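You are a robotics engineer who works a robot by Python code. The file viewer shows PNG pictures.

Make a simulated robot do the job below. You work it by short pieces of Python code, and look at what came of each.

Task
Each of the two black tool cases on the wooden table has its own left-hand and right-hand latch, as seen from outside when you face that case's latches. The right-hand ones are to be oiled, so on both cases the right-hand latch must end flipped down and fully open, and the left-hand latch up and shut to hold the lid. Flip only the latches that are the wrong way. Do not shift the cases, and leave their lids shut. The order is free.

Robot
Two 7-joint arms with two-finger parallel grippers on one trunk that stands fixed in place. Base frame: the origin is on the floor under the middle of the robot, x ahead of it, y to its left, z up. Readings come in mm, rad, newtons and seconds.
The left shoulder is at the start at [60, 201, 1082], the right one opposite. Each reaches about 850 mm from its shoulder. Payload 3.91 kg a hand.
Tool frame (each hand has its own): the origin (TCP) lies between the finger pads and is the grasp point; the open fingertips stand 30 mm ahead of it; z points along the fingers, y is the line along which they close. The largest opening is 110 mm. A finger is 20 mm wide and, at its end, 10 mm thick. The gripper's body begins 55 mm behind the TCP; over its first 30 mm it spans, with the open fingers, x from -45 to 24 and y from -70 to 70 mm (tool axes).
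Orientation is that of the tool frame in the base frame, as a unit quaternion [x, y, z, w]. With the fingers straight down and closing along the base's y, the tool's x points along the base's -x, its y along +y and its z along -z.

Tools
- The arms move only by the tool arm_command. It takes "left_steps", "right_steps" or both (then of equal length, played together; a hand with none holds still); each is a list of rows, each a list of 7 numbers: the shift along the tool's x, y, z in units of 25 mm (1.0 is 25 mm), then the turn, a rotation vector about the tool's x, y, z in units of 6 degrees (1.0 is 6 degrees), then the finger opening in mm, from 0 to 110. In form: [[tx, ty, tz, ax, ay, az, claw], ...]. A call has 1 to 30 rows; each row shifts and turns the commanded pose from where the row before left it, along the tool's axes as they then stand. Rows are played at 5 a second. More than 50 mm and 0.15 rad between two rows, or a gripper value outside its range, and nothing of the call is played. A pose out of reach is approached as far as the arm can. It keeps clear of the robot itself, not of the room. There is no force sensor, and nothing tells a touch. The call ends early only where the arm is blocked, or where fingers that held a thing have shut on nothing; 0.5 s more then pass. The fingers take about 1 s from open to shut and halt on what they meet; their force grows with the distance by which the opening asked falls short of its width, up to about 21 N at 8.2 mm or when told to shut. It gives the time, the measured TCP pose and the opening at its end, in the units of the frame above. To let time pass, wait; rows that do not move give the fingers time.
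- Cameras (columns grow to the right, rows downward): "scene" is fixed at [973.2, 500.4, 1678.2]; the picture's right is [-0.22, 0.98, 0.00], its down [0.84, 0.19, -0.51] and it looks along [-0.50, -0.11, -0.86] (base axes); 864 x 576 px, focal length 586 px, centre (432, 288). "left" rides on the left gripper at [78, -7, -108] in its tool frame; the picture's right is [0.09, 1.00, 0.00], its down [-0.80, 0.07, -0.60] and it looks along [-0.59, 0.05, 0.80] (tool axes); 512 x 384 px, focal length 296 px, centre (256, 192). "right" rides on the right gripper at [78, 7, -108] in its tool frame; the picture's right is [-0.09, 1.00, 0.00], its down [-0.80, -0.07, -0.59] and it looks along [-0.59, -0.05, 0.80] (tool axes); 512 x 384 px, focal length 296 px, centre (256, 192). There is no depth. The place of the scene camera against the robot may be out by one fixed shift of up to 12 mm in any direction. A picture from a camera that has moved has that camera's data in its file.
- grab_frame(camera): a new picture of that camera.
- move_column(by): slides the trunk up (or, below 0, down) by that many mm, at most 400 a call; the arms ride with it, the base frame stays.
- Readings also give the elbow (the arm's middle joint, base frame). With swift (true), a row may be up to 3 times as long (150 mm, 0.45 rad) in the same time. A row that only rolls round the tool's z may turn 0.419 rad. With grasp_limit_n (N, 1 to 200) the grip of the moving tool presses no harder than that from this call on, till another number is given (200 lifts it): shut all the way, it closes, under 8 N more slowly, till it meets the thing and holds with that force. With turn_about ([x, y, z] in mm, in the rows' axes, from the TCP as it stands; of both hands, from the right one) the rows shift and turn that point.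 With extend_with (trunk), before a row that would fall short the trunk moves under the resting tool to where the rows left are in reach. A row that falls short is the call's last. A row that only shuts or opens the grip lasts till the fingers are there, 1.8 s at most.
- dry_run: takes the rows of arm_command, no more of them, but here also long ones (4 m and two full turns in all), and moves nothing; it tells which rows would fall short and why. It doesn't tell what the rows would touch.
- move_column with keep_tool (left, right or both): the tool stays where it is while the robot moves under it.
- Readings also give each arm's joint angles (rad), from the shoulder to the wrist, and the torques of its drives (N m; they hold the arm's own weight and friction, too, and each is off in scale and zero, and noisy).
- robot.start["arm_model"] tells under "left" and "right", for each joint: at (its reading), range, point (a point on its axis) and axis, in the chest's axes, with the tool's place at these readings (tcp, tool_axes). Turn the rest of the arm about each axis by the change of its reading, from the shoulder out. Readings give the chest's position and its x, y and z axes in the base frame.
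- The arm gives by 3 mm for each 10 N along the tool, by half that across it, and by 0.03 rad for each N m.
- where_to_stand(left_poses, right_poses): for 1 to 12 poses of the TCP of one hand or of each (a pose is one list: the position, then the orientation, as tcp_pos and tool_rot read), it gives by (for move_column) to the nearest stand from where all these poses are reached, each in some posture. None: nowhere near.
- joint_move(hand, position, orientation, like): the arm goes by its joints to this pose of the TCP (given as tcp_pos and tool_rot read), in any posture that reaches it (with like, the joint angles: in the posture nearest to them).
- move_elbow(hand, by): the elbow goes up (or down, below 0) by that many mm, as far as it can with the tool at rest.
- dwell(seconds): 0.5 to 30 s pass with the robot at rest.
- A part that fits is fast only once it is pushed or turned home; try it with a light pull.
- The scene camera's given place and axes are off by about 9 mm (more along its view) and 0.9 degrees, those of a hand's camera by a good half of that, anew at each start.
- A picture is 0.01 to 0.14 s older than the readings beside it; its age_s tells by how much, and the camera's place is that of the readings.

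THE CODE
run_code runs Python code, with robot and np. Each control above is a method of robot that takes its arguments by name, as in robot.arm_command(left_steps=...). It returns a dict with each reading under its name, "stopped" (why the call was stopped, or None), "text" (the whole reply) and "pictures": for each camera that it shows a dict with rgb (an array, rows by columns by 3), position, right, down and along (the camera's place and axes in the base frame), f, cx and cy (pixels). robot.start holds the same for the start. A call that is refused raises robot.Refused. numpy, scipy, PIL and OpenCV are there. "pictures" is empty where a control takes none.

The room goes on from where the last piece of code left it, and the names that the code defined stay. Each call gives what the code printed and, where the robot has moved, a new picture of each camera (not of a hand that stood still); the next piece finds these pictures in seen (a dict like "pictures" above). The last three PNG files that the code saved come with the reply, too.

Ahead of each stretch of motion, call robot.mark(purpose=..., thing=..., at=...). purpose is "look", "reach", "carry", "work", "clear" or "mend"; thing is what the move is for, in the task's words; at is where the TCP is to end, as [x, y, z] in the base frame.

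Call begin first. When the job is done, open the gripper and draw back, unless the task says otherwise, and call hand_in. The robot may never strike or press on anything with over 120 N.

Request:
begin()

```text
The code runs in /workdir/runs/start0.
time: 0.0
left_tcp_pos: [382.2, 477.6, 1081.8]
left_tool_rot: [0.001, 1.0, -0.001, -0.001]
left_opening: 109.7
left_joint angles: [0.443, 0.187, -0.099, 1.524, -0.295, 1.258, -0.473]
left_joint torques: [-2.85, -10.72, 1.29, -4.37, 0.12, -0.02, -0.12]
left_elbow: [119.3, 343.7, 1382.7]
right_tcp_pos: [444.7, 31.8, 1076.5]
right_tool_rot: [-0.001, 1.0, 0.0, 0.0]
right_opening: 109.8
right_joint angles: [-0.724, 0.667, -0.124, 1.433, -0.216, 1.257, 0.705]
right_joint torques: [-3.59, -8.24, 1.49, -6.59, -0.01, 0.02, 0.0]
right_elbow: [215.5, -162.6, 1378.7]
trunk travel left (down, up): [-526.0, 64.0]
chest position: [1.4, 2.0, 1081.8]
chest axes: [[1.0, 0.0004, -0.0016], [-0.0004, 1.0, -0.0012], [0.0016, 0.0012, 1.0]]
at 0 s; pictures: scene, right, left
```

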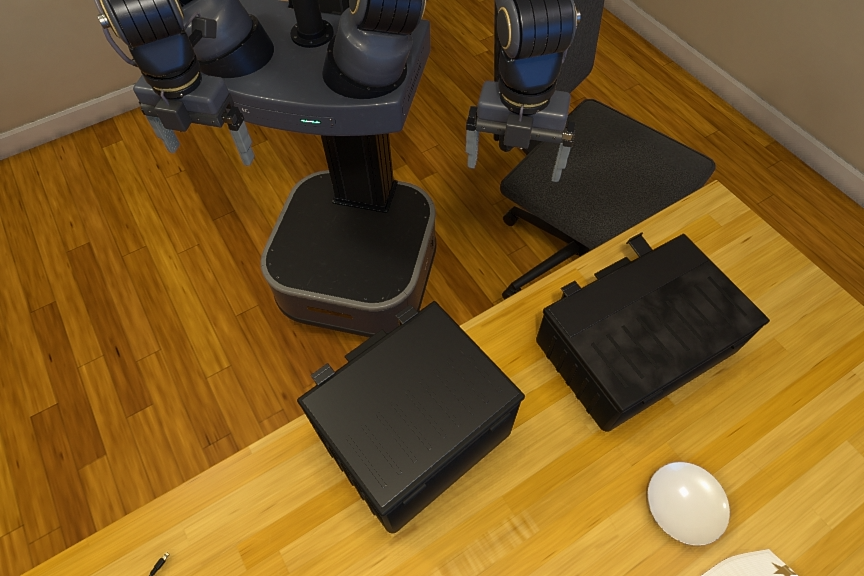

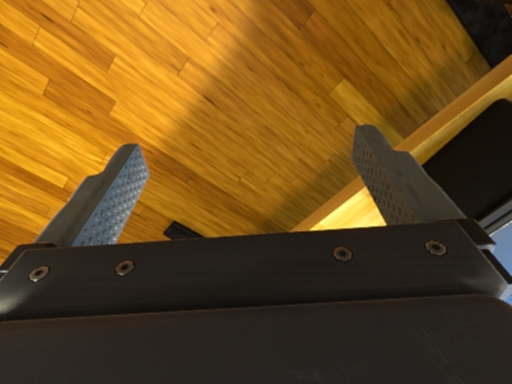

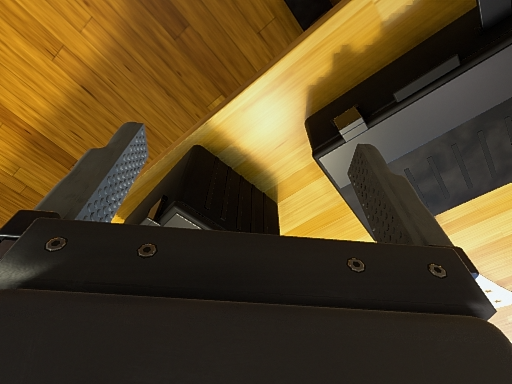

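```python
from PIL import Image
import json
S=robot.start
print(S.keys())
P=S['pictures']
for k,v in P.items():
    print(k,{a:(np.round(b,4).tolist() if a!='rgb' else b.shape) for a,b in v.items()})
print(S['arm_model'])
def crop(p,box,s,name,gam=0.6):
    im=p['rgb'] if isinstance(p,dict) else p
    a=(255*(im/255.0)**gam).astype(np.uint8)
    I=Image.fromarray(a).crop(box)
    I=I.resize((I.width*s,I.height*s),Image.BICUBIC)
    I.save(name)
crop(P['scene'],(285,280,455,420),6,'a.png')
crop(P['scene'],(525,215,705,345),6,'b.png')
crop(P['left'],(280,0,512,200),4,'c.png')
```

```text
dict_keys(['stopped', 'text', 'time', 'left_tcp_pos', 'left_tool_rot', 'left_opening', 'left_joint angles', 'left_joint torques', 'left_elbow', 'right_tcp_pos', 'right_tool_rot', 'right_opening', 'right_joint angles', 'right_joint torques', 'right_elbow', 'trunk travel left (down, up)', 'chest position', 'chest axes', 'pictures', 'arm_model'])
scene {'position': [973.2, 500.4, 1678.2], 'right': [-0.2186, 0.9758, 0.0], 'down': [0.84, 0.1882, -0.509], 'along': [-0.4967, -0.1113, -0.8608], 'f': 585.6, 'cx': 432.0, 'cy': 288.0, 'age_s': 0.078, 'rgb': (576, 864, 3)}
right {'position': [366.3, 39.8, 1185.4], 'right': [0.0866, 0.9963, -0.0015], 'down': [0.8028, -0.0689, 0.5922], 'along': [0.59, -0.0525, -0.8057], 'f': 296.4, 'cx': 256.0, 'cy': 192.0, 'age_s': 0.043, 'rgb': (384, 512, 3)}
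left {'position': [305.4, 472.5, 1190.8], 'right': [-0.0882, 0.9962, 0.0002], 'down': [0.8018, 0.0708, 0.5934], 'along': [0.591, 0.0525, -0.8049], 'f': 296.4, 'cx': 256.0, 'cy': 192.0, 'age_s': 0.05, 'rgb': (384, 512, 3)}
{'left': {'at': [0.44366, 0.18762, -0.09913, 1.52385, -0.29461, 1.25873, -0.47229], 'range': [[-2.25147, 2.25147], [-1.46608, 2.05949], [-2.56563, 2.56563], [0.03491, 2.6529], [-2.86234, 2.86234], [-2.00713, 2.00713], [-3.00197, 3.00197]], 'point': [[58.5, 145.1, -150.7], [58.2, 200.1, 0.6], [75.2, 241.8, 91.4], [114.7, 339.1, 303.5], [199.3, 382.4, 273.1], [379.3, 474.4, 208.5], [379.4, 474.5, 138.5]], 'axis': [[-0.0015, 0.3418, 0.9398], [-0.4287, 0.8488, -0.3094], [-0.167, -0.411, -0.8962], [-0.5144, 0.8118, -0.2765], [-0.8481, -0.4337, 0.3045], [-0.4553, 0.8903, 0.0001], [-0.0023, -0.0013, 1.0]], 'slides': [False, False, False, False, False, False, False], 'tcp': [379.8, 474.6, 3.5], 'tool_axes': [[-1.0, -0.0004, -0.0023], [-0.0004, 1.0, 0.0013], [0.0023, 0.0013, -1.0]]}, 'right': {'at': [-0.72396, 0.66706, -0.12444, 1.43344, -0.21677, 1.25734, 0.70599], 'range': [[-2.25147, 2.25147], [-1.46608, 2.05949], [-2.56563, 2.56563], [0.03491, 2.6529], [-2.86234, 2.86234], [-2.00713, 2.00713], [-3.00197, 3.00197]], 'point': [[58.5, -147.3, -151.0], [58.2, -202.7, 0.1], [105.1, -191.1, 89.3], [214.4, -163.9, 297.3], [286.7, -102.2, 266.8], [440.3, 29.1, 202.1], [440.5, 29.2, 132.1]], 'axis': [[0.0015, 0.344, -0.939], [-0.6628, 0.7034, 0.2566], [0.4621, 0.1146, 0.8794], [-0.5845, 0.7851, 0.2048], [0.724, 0.6186, -0.3053], [-0.6496, 0.7603, 0.0], [0.0024, 0.0021, -1.0]], 'slides': [False, False, False, False, False, False, False], 'tcp': [440.8, 29.5, -2.9], 'tool_axes': [[-1.0, -0.0011, -0.0024], [-0.0011, 1.0, 0.0021], [0.0024, 0.0021, -1.0]]}}
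at 0 s; pictures: a.png, b.png, c.png
```

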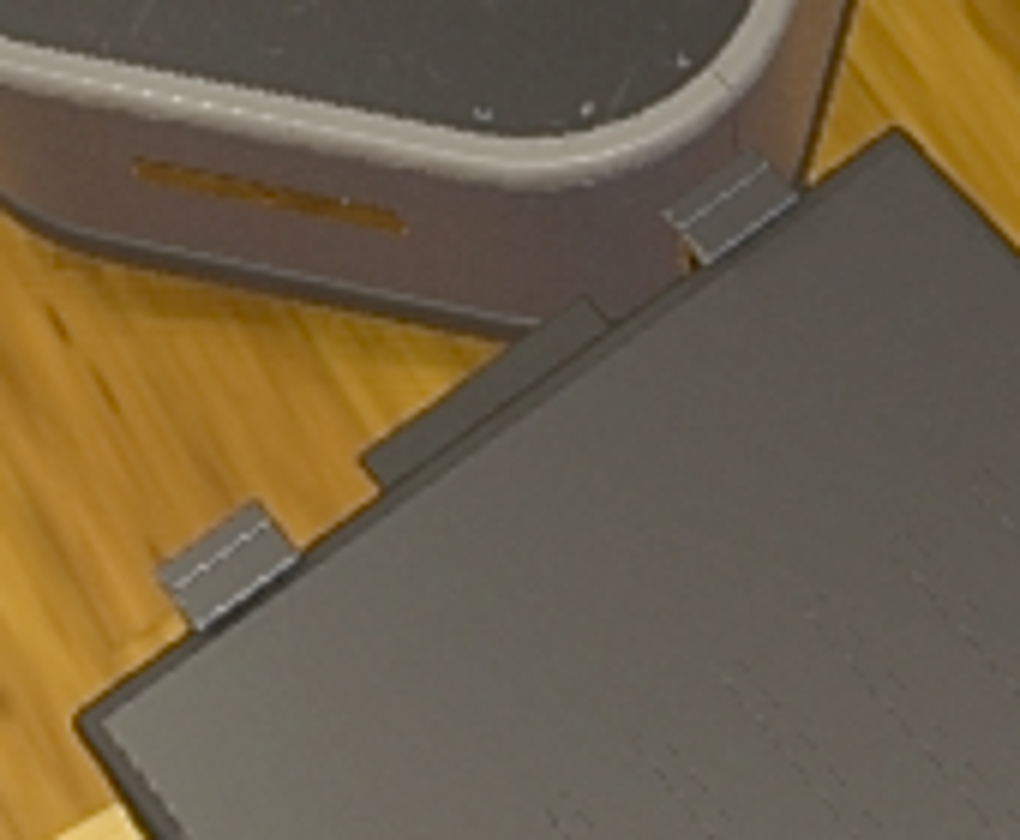

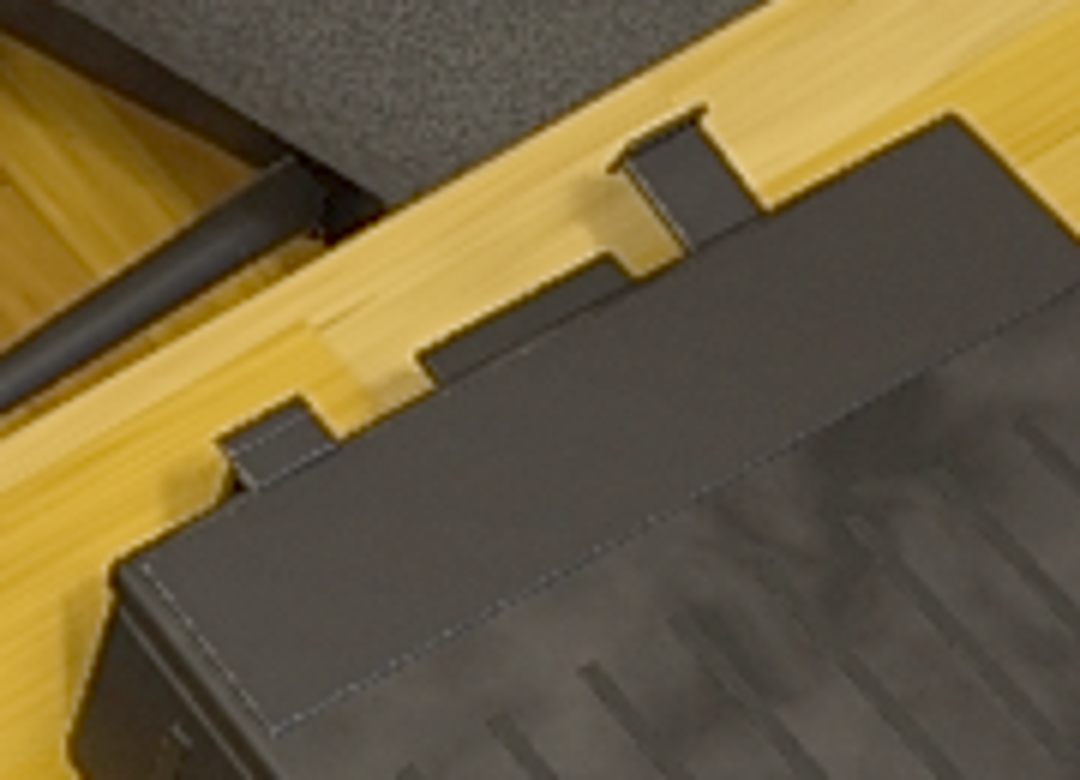

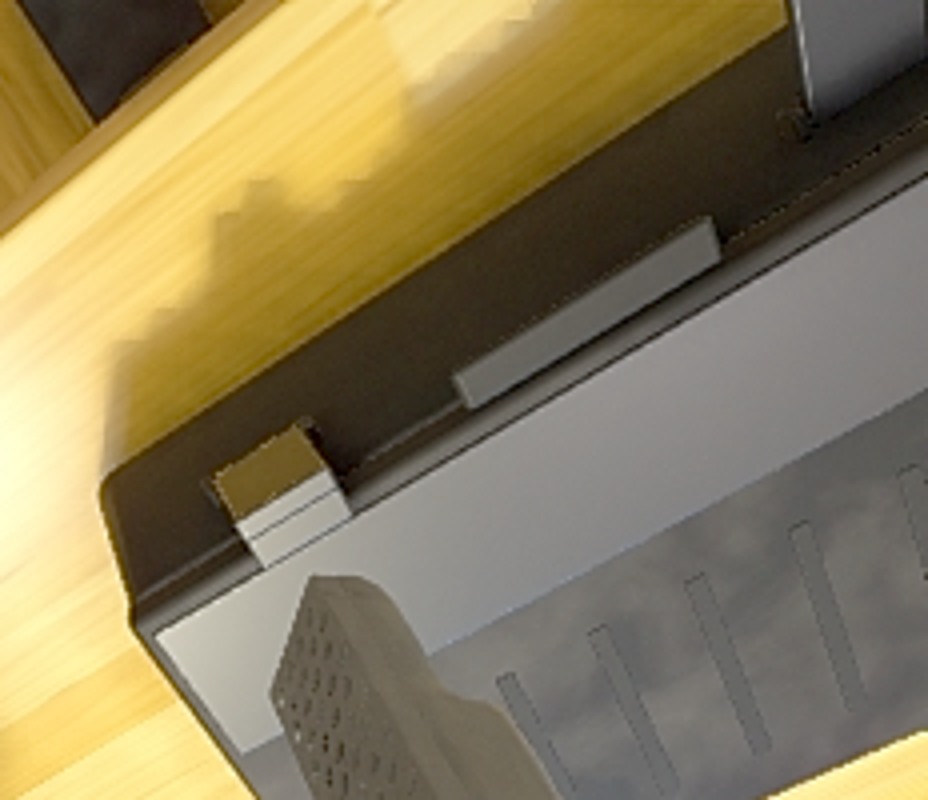

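```python
def ray(p,u,v):
    d=np.array(p['along'])+np.array(p['right'])*(u-p['cx'])/p['f']+np.array(p['down'])*(v-p['cy'])/p['f']
    return np.array(p['position'],float),d/np.linalg.norm(d)
def tri(*obs):
    A=np.zeros((3,3));b=np.zeros(3);rs=[]
    for p,u,v in obs:
        o,d=ray(p,u,v);M=np.eye(3)-np.outer(d,d);A+=M;b+=M@o;rs.append((o,M))
    X=np.linalg.solve(A,b)
    return X,[round(float(np.linalg.norm(M@(X-o))),1) for o,M in rs]
def onz(p,u,v,z):
    o,d=ray(p,u,v);return o+d*(z-o[2])/d[2]
def proj(p,X):
    d=np.array(X,float)-np.array(p['position']);z=d@np.array(p['along'])
    return np.array([p['cx']+p['f']*(d@np.array(p['right']))/z,p['cy']+p['f']*(d@np.array(p['down']))/z])
np.set_printoptions(precision=1,suppress=True)
sc=P['scene'];L=P['left'];R=P['right']
B=lambda x,y:(sc,525+x/6,215+y/6)
A=lambda x,y:(sc,285+x/6,280+y/6)
C=lambda x,y:(L,280+x/4,y/4)
for n,o in dict(plate_c=(B(142,563),C(157,633)),plate_c2=(B(275,735),C(243,753)),h1=(B(415,357),C(455,378)),h2=(B(610,254),C(710,217)),l1=(B(218,440),C(238,520)),l2=(B(300,397),C(326,467)),l3=(B(252,492),C(265,568)),l4=(B(338,443),C(351,515))).items():
    print(n,*tri(*o))
crop(sc,(280,180,800,560),2,'a.png')
crop(L,(100,100,320,260),5,'b.png',0.5)
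crop(R,(0,0,512,384),2,'c.png',0.5)
```

```text
plate_c [493.4 579.2 849.1] [5.9, 5.9]
plate_c2 [537.9 619.3 850.6] [5.7, 5.7]
h1 [405.4 649.6 839.1] [3.8, 3.8]
h2 [356.5 703.1 837.3] [2.4, 2.4]
l1 [451.2 595.3 849.6] [5.6, 5.6]
l2 [432.2 616.8 849. ] [4.8, 4.8]
l3 [466.1 606.7 850.8] [4.8, 4.8]
l4 [445.9 628.2 850.9] [4.7, 4.7]
at 0 s; pictures: a.png, b.png, c.png
```

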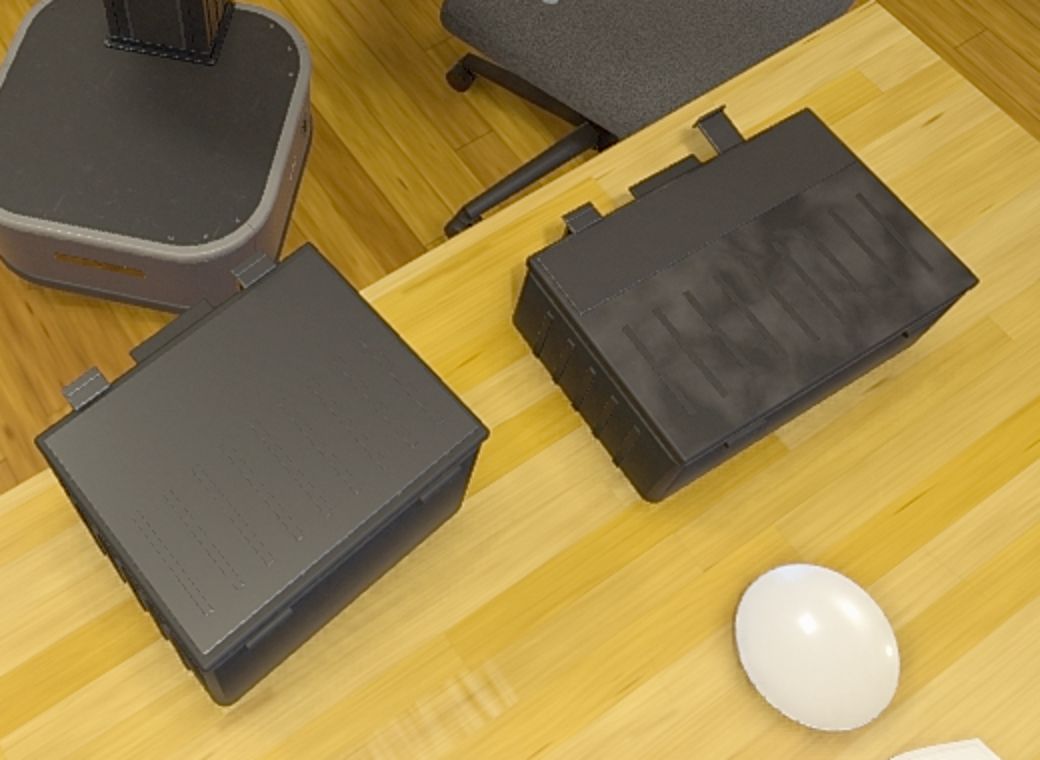

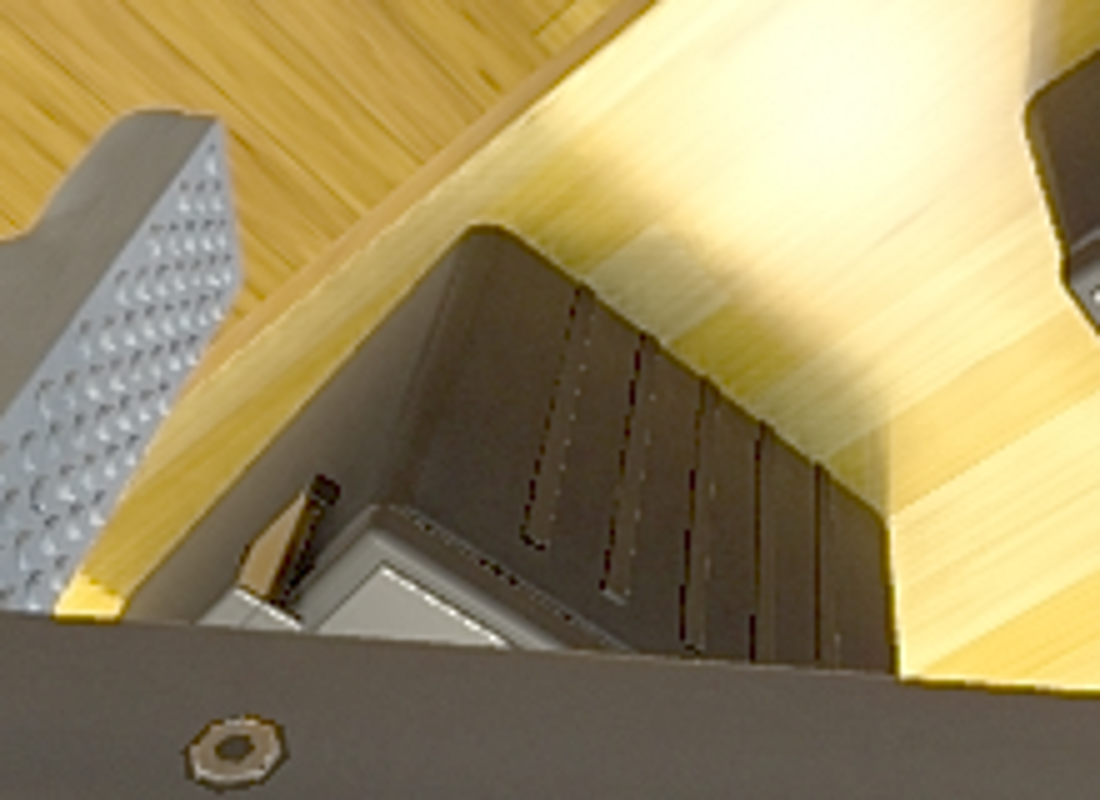

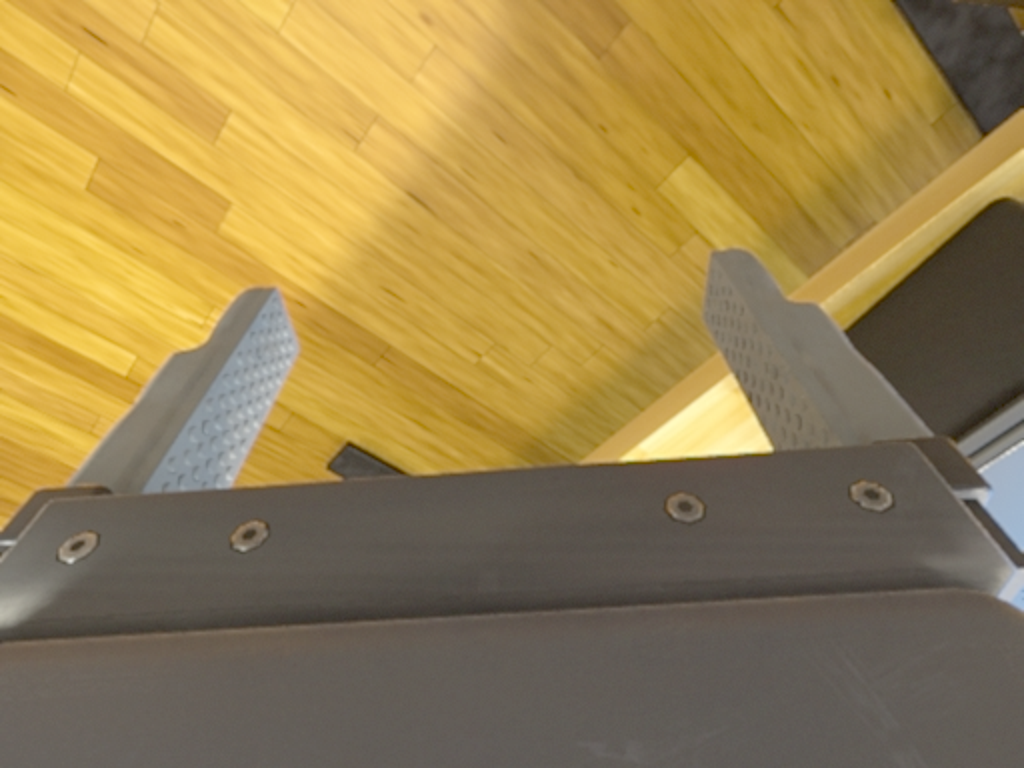

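```python
D=lambda x,y:(L,100+x/5,100+y/5)
E=lambda x,y:(sc,280+x/2,180+y/2)
for n,o in dict(Acorner=(A(893,135),D(378,522)),Aplate=(A(888,158),D(384,565)),Alatch=(A(755,152),D(240,587)),Alatch2=(A(797,200),D(302,628)),Bbot=(E(515,322),C(102,487))).items():
    print(n,*tri(*o))
for z in (880,890,900):
  print(z,[onz(*a,z) for a in (A(75,720),A(893,130),E(488,432),E(205,668),A(158,568),A(255,503),A(200,630),A(298,556),A(665,213),A(755,152))])
print([onz(*a,850) for a in (E(527,260),E(808,110),E(978,280),E(685,463))])
for z in (780,800,820):print(z,[onz(*a,z) for a in (B(610,168),B(707,105),B(688,250),B(768,210))])
for z in (720,740,760):print(z,[onz(sc,*a,z) for a in ((40,576),(465,325),(716,181),(864,310))])
crop(sc,(610,220,670,275),16,'a.png')
crop(L,(320,90,384,154),14,'b.png',0.5)
crop(L,(452,0,512,60),14,'c.png',0.5)
```

```text
Acorner [546.9 400.4 899.9] [7.7, 7.7]
Aplate [556.6 401.7 905. ] [7.2, 7.2]
Alatch [563.3 367.9 909.1] [8.7, 8.7]
Alatch2 [575.2 381.9 910. ] [8.3, 8.3]
Bbot [493.4 578.5 729.4] [7.3, 7.3]
880 [array([735.1, 251. , 880. ]), array([536.2, 405.4, 880. ]), array([658.7, 564.5, 880. ]), array([856.9, 408.9, 880. ]), array([694.1, 257.8, 880. ]), array([672.7, 275.5, 880. ]), array([707.1, 272.8, 880. ]), array([683.7, 290. , 880. ]), array([572.8, 353.6, 880. ]), array([550.4, 371.9, 880. ])]
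890 [array([738.1, 254.1, 890. ]), array([541.7, 406.6, 890. ]), array([662.7, 563.7, 890. ]), array([858.4, 410.1, 890. ]), array([697.6, 260.8, 890. ]), array([676.4, 278.4, 890. ]), array([710.4, 275.6, 890. ]), array([687.3, 292.7, 890. ]), array([577.9, 355.4, 890. ]), array([555.7, 373.5, 890. ])]
900 [array([741. , 257.2, 900. ]), array([547.1, 407.8, 900. ]), array([666.6, 562.9, 900. ]), array([859.8, 411.2, 900. ]), array([701.1, 263.9, 900. ]), array([680.2, 281.2, 900. ]), array([713.7, 278.5, 900. ]), array([690.9, 295.3, 900. ]), array([582.9, 357.3, 900. ]), array([561. , 375.1, 900. ])]
[array([496.2, 577.2, 850. ]), array([295.4, 796.8, 850. ]), array([435.8, 929.6, 850. ]), array([639. , 710.7, 850. ])]
780 [array([280.3, 717.5, 780. ]), array([249.2, 746. , 780. ]), array([306. , 742.5, 780. ]), array([285.6, 766. , 780. ])]
800 [array([295.7, 712.7, 800. ]), array([265.3, 740.5, 800. ]), array([320.9, 737.1, 800. ]), array([300.9, 760.1, 800. ])]
820 [array([311.1, 707.8, 820. ]), array([281.4, 735.1, 820. ]), array([335.7, 731.7, 820. ]), array([316.2, 754.1, 820. ])]
720 [array([1027.3,  -79.1,  720. ]), array([483.9, 452.7, 720. ]), array([ 29.5, 909.2, 720. ]), array([ 291.1, 1170.8,  720. ])]
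740 [array([1026.2,  -67. ,  740. ]), array([494.2, 453.7, 740. ]), array([ 49.2, 900.6, 740. ]), array([ 305.3, 1156.8,  740. ])]
760 [array([1025.1,  -54.9,  760. ]), array([504.4, 454.7, 760. ]), array([ 68.9, 892.1, 760. ]), array([ 319.5, 1142.8,  760. ])]
at 0 s; pictures: a.png, b.png, c.png
```

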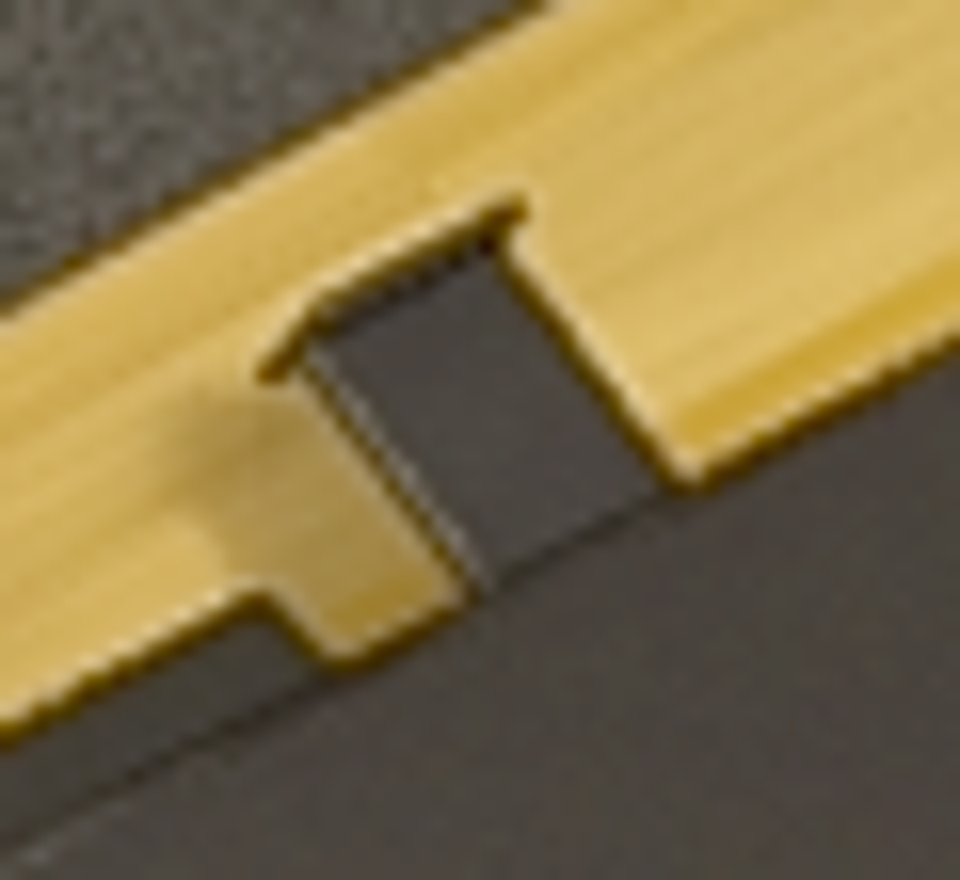

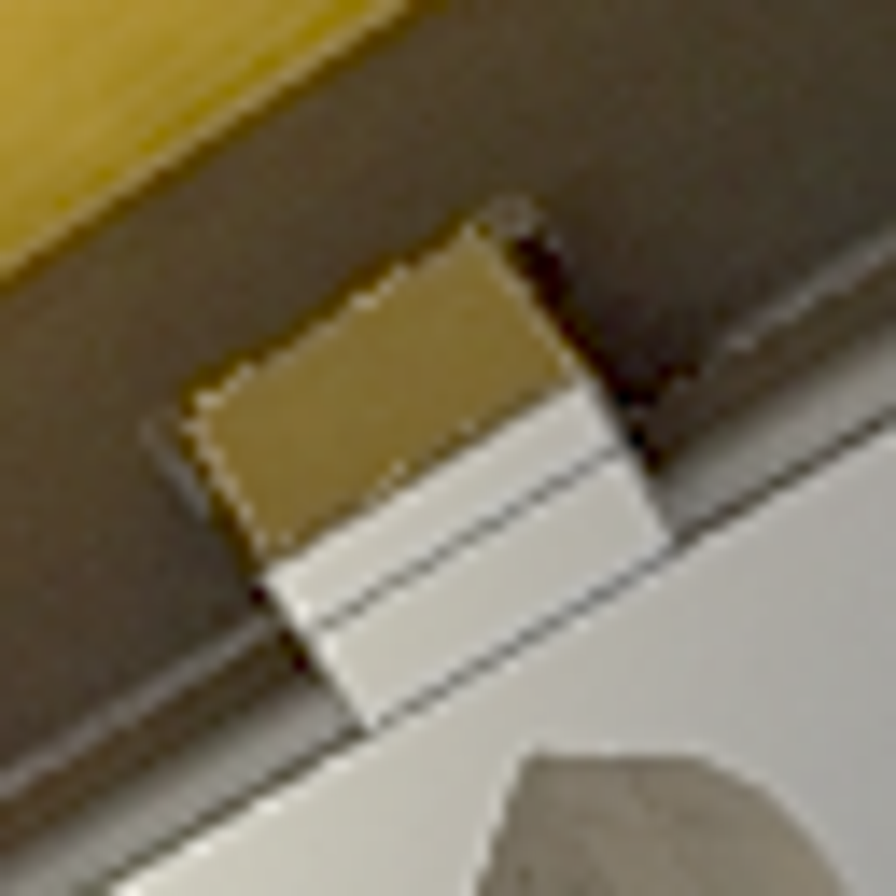

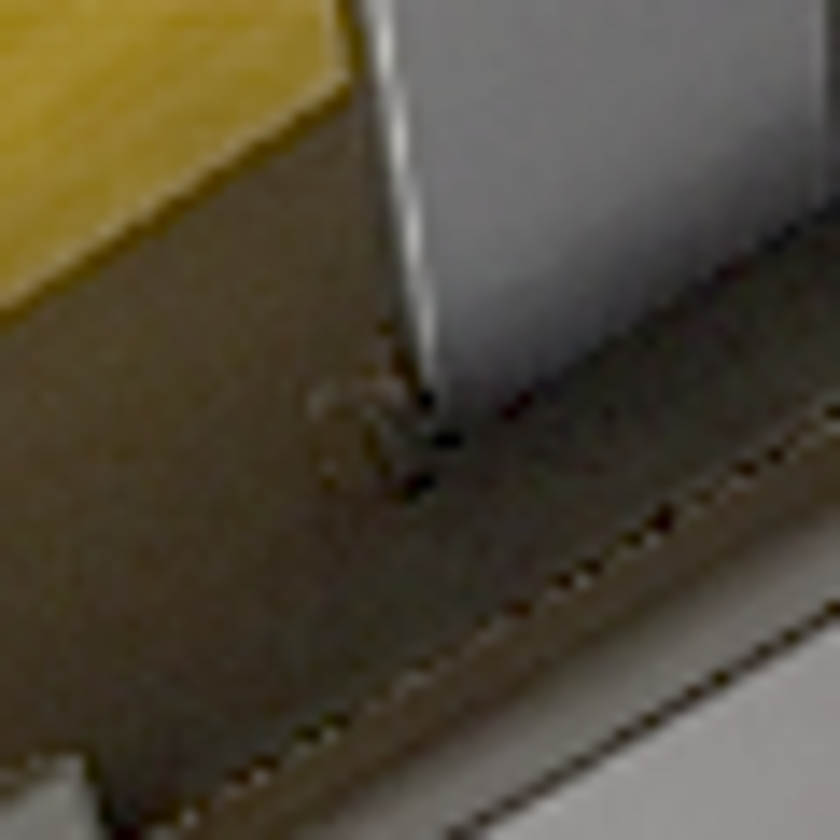

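```python
from scipy.spatial.transform import Rotation as Ro, Slerp
Z=np.array([0,0,1.])
def frame(yaw):
    y=np.radians(yaw);return np.array([np.cos(y),np.sin(y),0]),np.array([-np.sin(y),np.cos(y),0])
def ori(yaw,tilt):
    n,a=frame(yaw);t=np.radians(tilt);z=-Z*np.cos(t)+n*np.sin(t)
    return Ro.from_matrix(np.c_[np.cross(a,z),a,z])
last=dict(S)
def cur(h): return np.array(last[h+'_tcp_pos'],float),Ro.from_quat(last[h+'_tool_rot'])
def rows_from(p,r,poses):
    rows=[]
    for q,s,g in poses:
        rows.append(list(r.inv().apply(q-p)/25)+list(np.degrees((r.inv()*s).as_rotvec())/6)+[float(g)])
        p,r=q,s
    return [[float(x) for x in w] for w in rows]
def line(p,r,q,s,g0,g1,step=30,ang=6.5,ease=True):
    n=int(np.ceil(max(np.linalg.norm(q-p)/step,np.degrees((r.inv()*s).magnitude())/ang,1)))
    sl=Slerp([0,1],Ro.concatenate([r,s]));out=[]
    for i in range(1,n+1):
        u=i/n
        if ease:u=0.6*u+0.4*(3*u*u-2*u**3)
        u=min(u,1)
        out.append((p+(q-p)*u,sl(u),g0+(g1-g0)*u))
    return out
cmd={}
def play(h,poses,start=None,**kw):
    global last
    p,r=start if start else cur(h)
    res=robot.arm_command(**{h+'_steps':rows_from(p,r,poses)},**kw)
    last.update(res);cmd[h]=poses[-1][:2]
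    p,r=cur(h)
    print('stopped',res['stopped'],'t',res['time'],'pos',p,'err',p-poses[-1][0],'angerr',np.round(np.degrees((poses[-1][1].inv()*r).as_rotvec()),2),'open',res[h+'_opening'])
    print(' q',res[h+'_joint angles'],'tau',res[h+'_joint torques'])
    return res
TB=np.array([448,608,850.]);yB=42.4
TA=np.array([697,274,905.]);yA=52.2
nB,aB=frame(yB);nA,aA=frame(yA)
def zt(r):return r.as_matrix()[:,2]
r25=ori(yB,25);r60=ori(yB,55)
seq=[(TB-zt(r25)*160,r25,70),(TB-zt(r25)*15,r25,50),(TB-nB*50-Z*55-zt(r60)*20,r60,50),(TB-nB*50-Z*55-zt(r60)*70,r60,50),(TB+aB*200-nB*50-Z*55-zt(r60)*20,r60,50),(TB+aB*200-zt(r25)*15,r25,50)]
print(robot.dry_run(left_steps=rows_from(*cur('left'),seq))['text'])
r25=ori(yA,25);r60=ori(yA,60)
seq=[(TA-zt(r25)*160,r25,70),(TA-zt(r25)*15,r25,50),(TA-nA*50-Z*55-zt(r60)*20,r60,50),(TA-nA*50-Z*55-zt(r60)*70,r60,50)]
print(robot.dry_run(right_steps=rows_from(*cur('right'),seq))['text'])
print(robot.dry_run(left_steps=rows_from(*cur('left'),seq))['text'])
```

```text
every row is in reach
right hand would fall short: row 1, 2, 3 (row 1: joint 4 at its end (1 is at the shoulder); short by 18.0 mm and 0.052 rad; another posture of the arm reaches the last pose; with extend_with the robot looks for a place from which the rows are in reach)
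every row is in reach
at 0 s; pictures: scene
```

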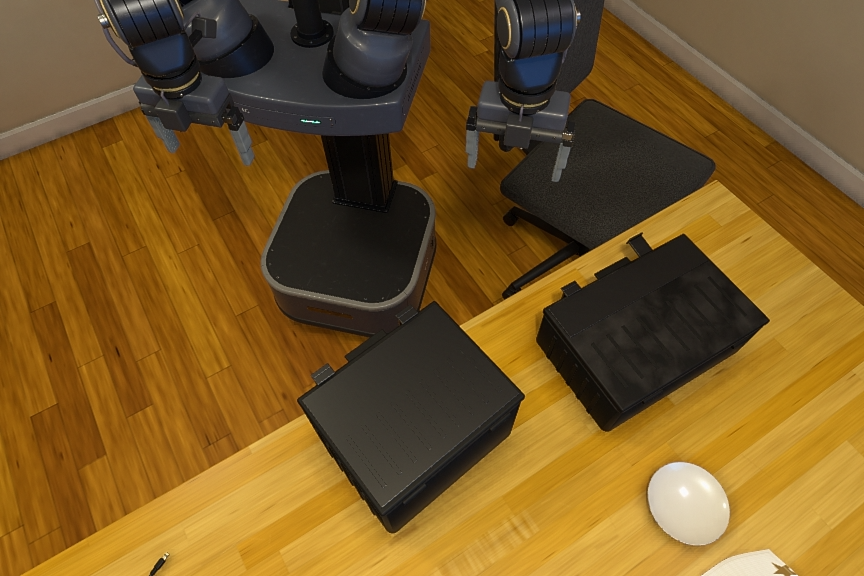

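```python
p1=np.array([285,600,965.]);r1=ori(yB,30)
robot.mark(purpose='reach',thing='left-hand latch of the left tool case',at=[272,718,808])
res=play('left',line(*cur('left'),p1,r1,110,60))
```

```text
stopped None t 2.8 pos [285.4 598.4 967.2] err [ 0.4 -1.6  2.2] angerr [-0.2 -0.  -0.1] open 60.0
 q [0.923, 0.162, -0.185, 1.955, 0.318, 0.234, -0.702] tau [-0.57, -11.91, 1.0, -2.98, 0.33, -0.43, -0.14]
at 3 s; pictures: scene, left
```

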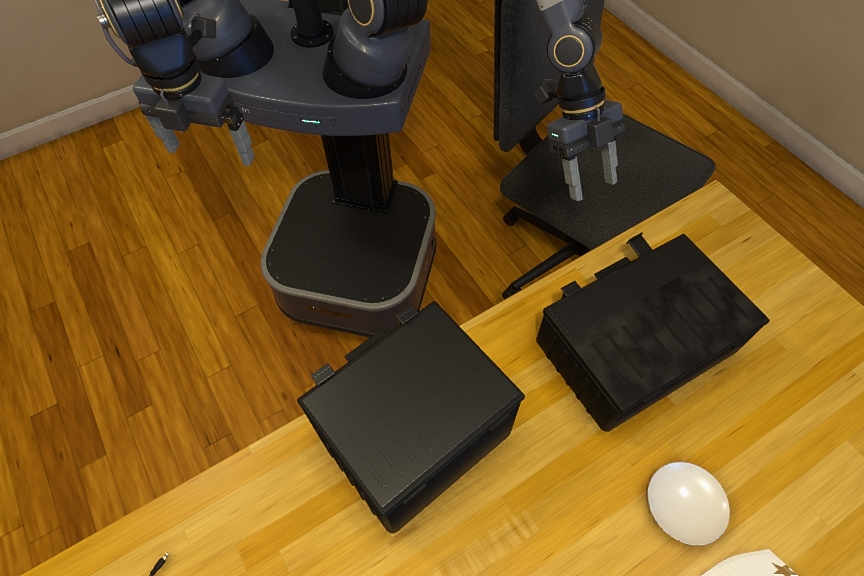

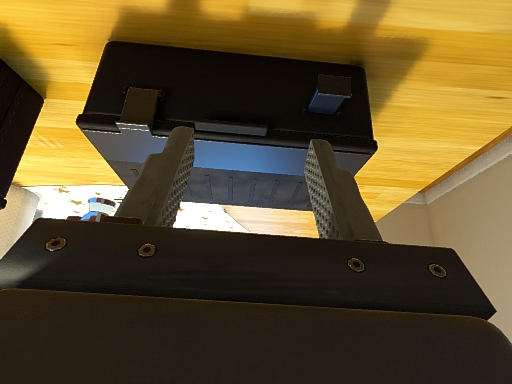

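```python
L1=seen['left'];sc1=seen['scene'];pose1=cur('left')
crop(L1,(295,60,375,130),13,'a.png',0.5)
crop(L1,(100,75,180,145),13,'b.png',0.5)
crop(L1,(60,20,400,230),4,'c.png',0.5)
```

```text
at 3 s; pictures: a.png, b.png, c.png
```

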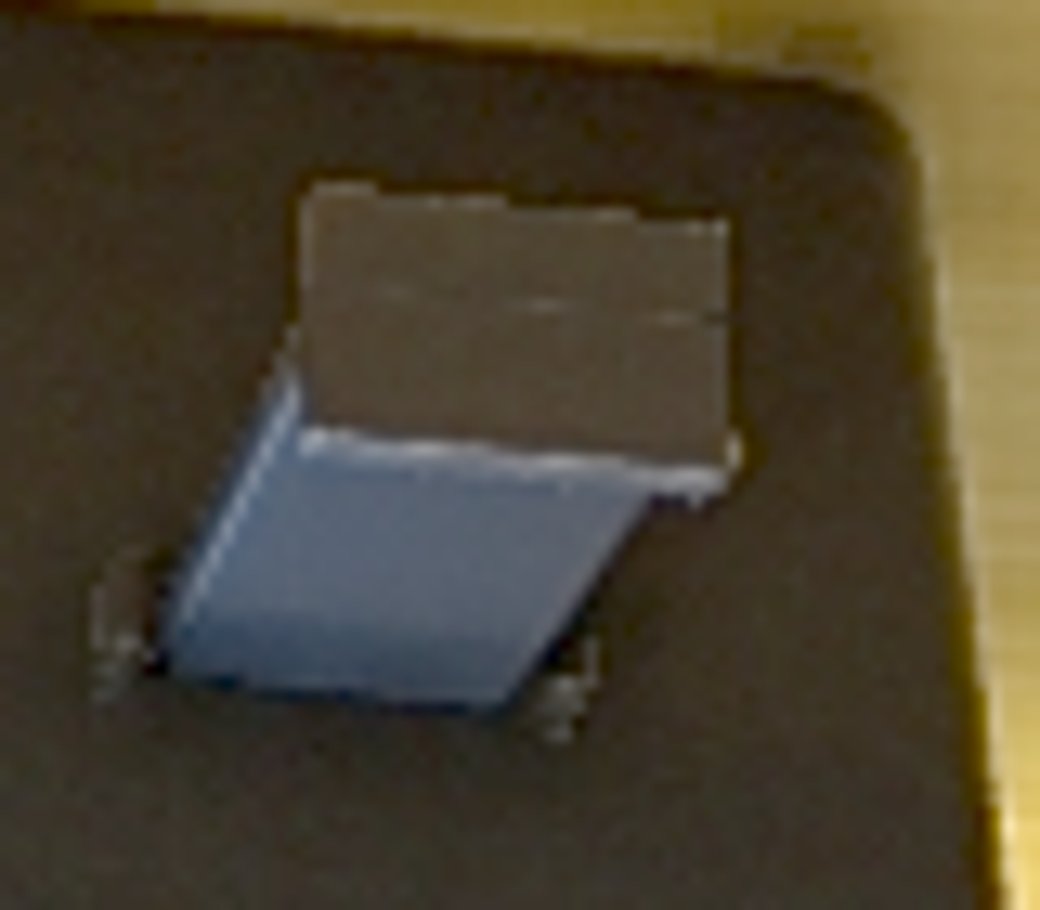

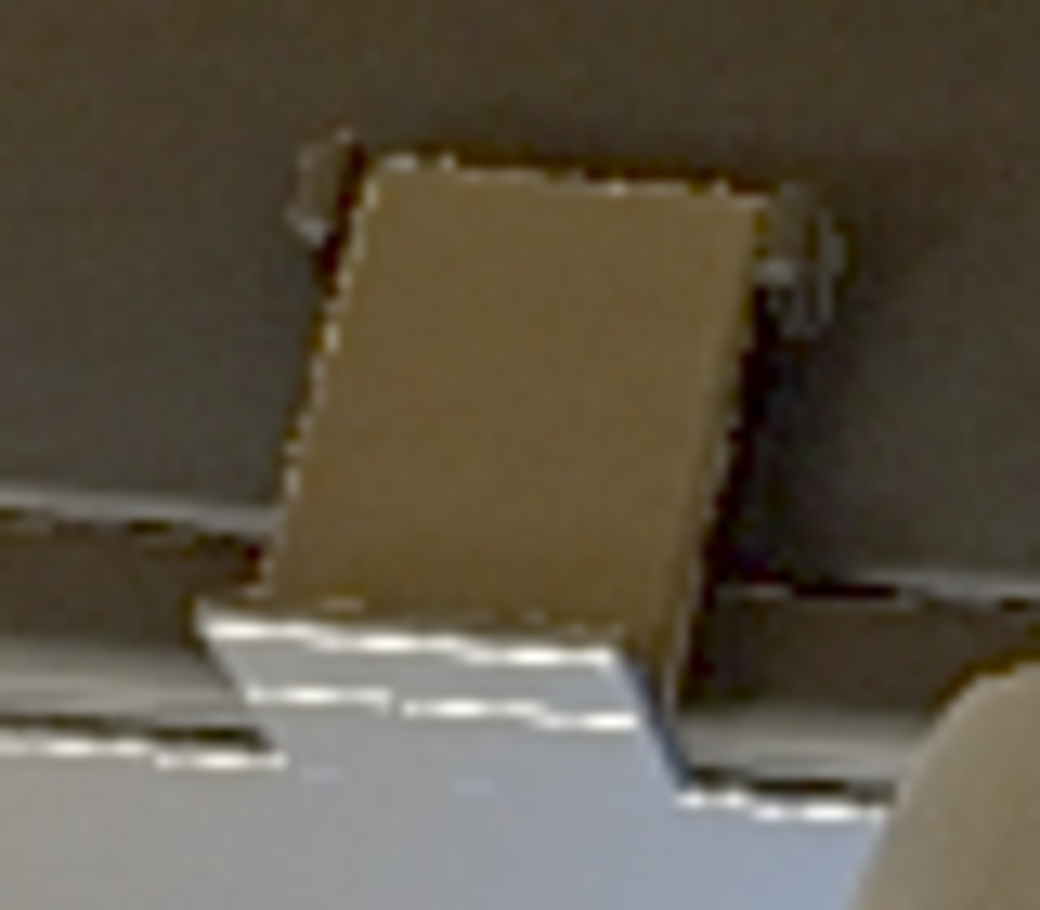

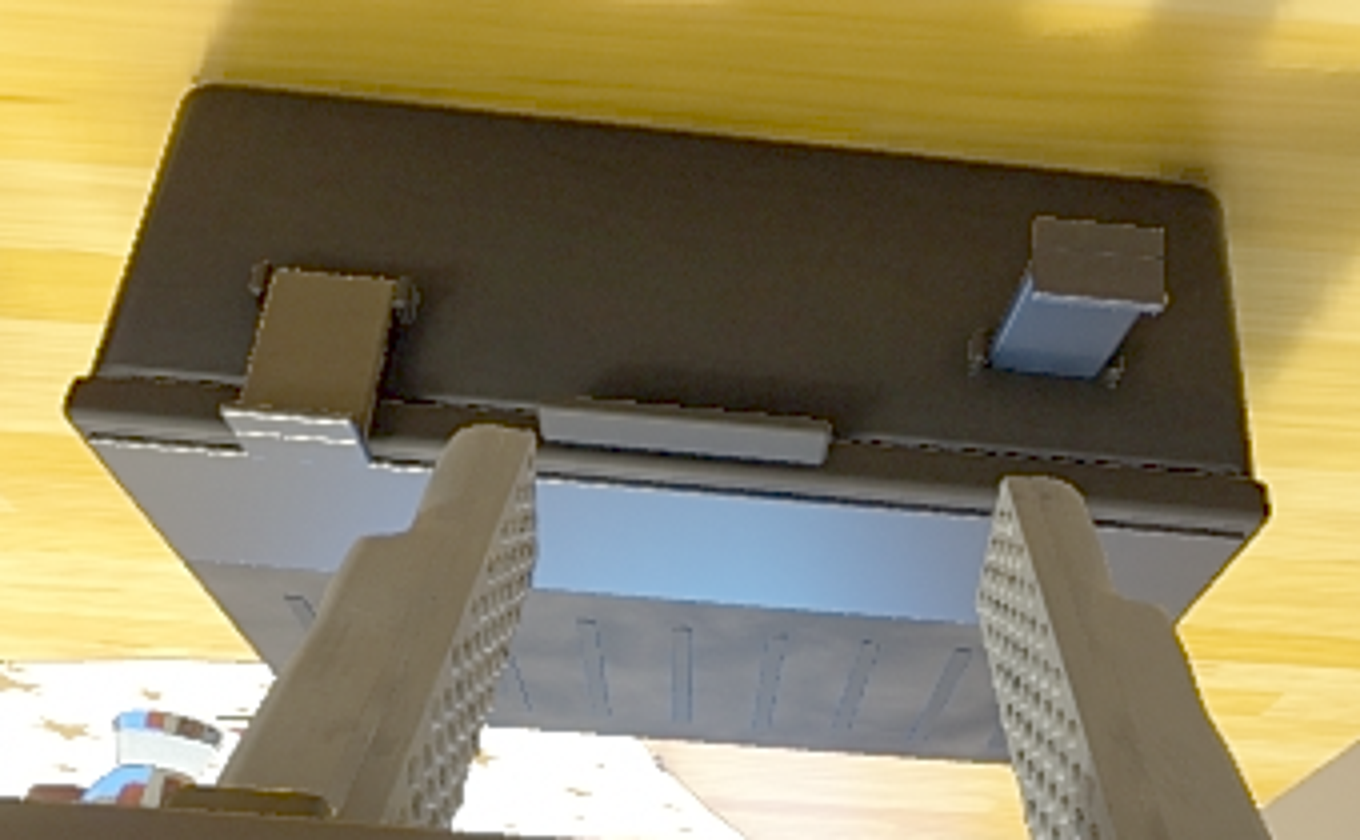

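```python
def tiles(items,s,w,name,gam=0.6,cols=2):
    rows=(len(items)+cols-1)//cols
    I=Image.new('RGB',(cols*w*s,rows*w*s))
    for i,(p,x,y) in enumerate(items):
        a=(255*(p['rgb']/255.0)**gam).astype(np.uint8)
        I.paste(Image.fromarray(a).crop((x,y,x+w,y+w)).resize((w*s,w*s),Image.BICUBIC),((i%cols)*w*s,(i//cols)*w*s))
    I.save(name)
tiles([(L,110,115),(L,335,135),(L1,160,120),(L1,290,130)],10,50,'a.png')
tiles([(sc,450,130),(sc,535,140),(sc1,550,160),(sc1,590,145),(sc,145,110),(sc,220,125)],10,50,'b.png',cols=3)
pose0=(np.array(S['left_tcp_pos']),Ro.from_quat(S['left_tool_rot']))
pose0r=(np.array(S['right_tcp_pos']),Ro.from_quat(S['right_tool_rot']))
for pic,(p,r),g in ((L,pose0,109.7),(L1,pose1,60),(sc,pose0,109.7),(sc1,pose1,60),(sc,pose0r,109.8)):
    print([proj(pic,p+r.apply([x,s*g/2,30])) for s in (-1,1) for x in (10,-10)])
```

```text
[array([145.2, 127.1]), array([150.1, 161.5]), array([359.1, 144.7]), array([348.5, 176.5])]
[array([197.8, 131. ]), array([198.9, 164.6]), array([314.4, 140.2]), array([307.1, 172.6])]
[array([470.5, 149. ]), array([467.8, 159.2]), array([546.1, 161.7]), array([544.4, 172.1])]
[array([568.3, 187.9]), array([576., 191.]), array([597.4, 173.9]), array([605.5, 176.7])]
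[array([167.2, 133.6]), array([161.2, 143.3]), array([236.7, 145.4]), array([231.4, 155.4])]
at 3 s; pictures: a.png, b.png
```

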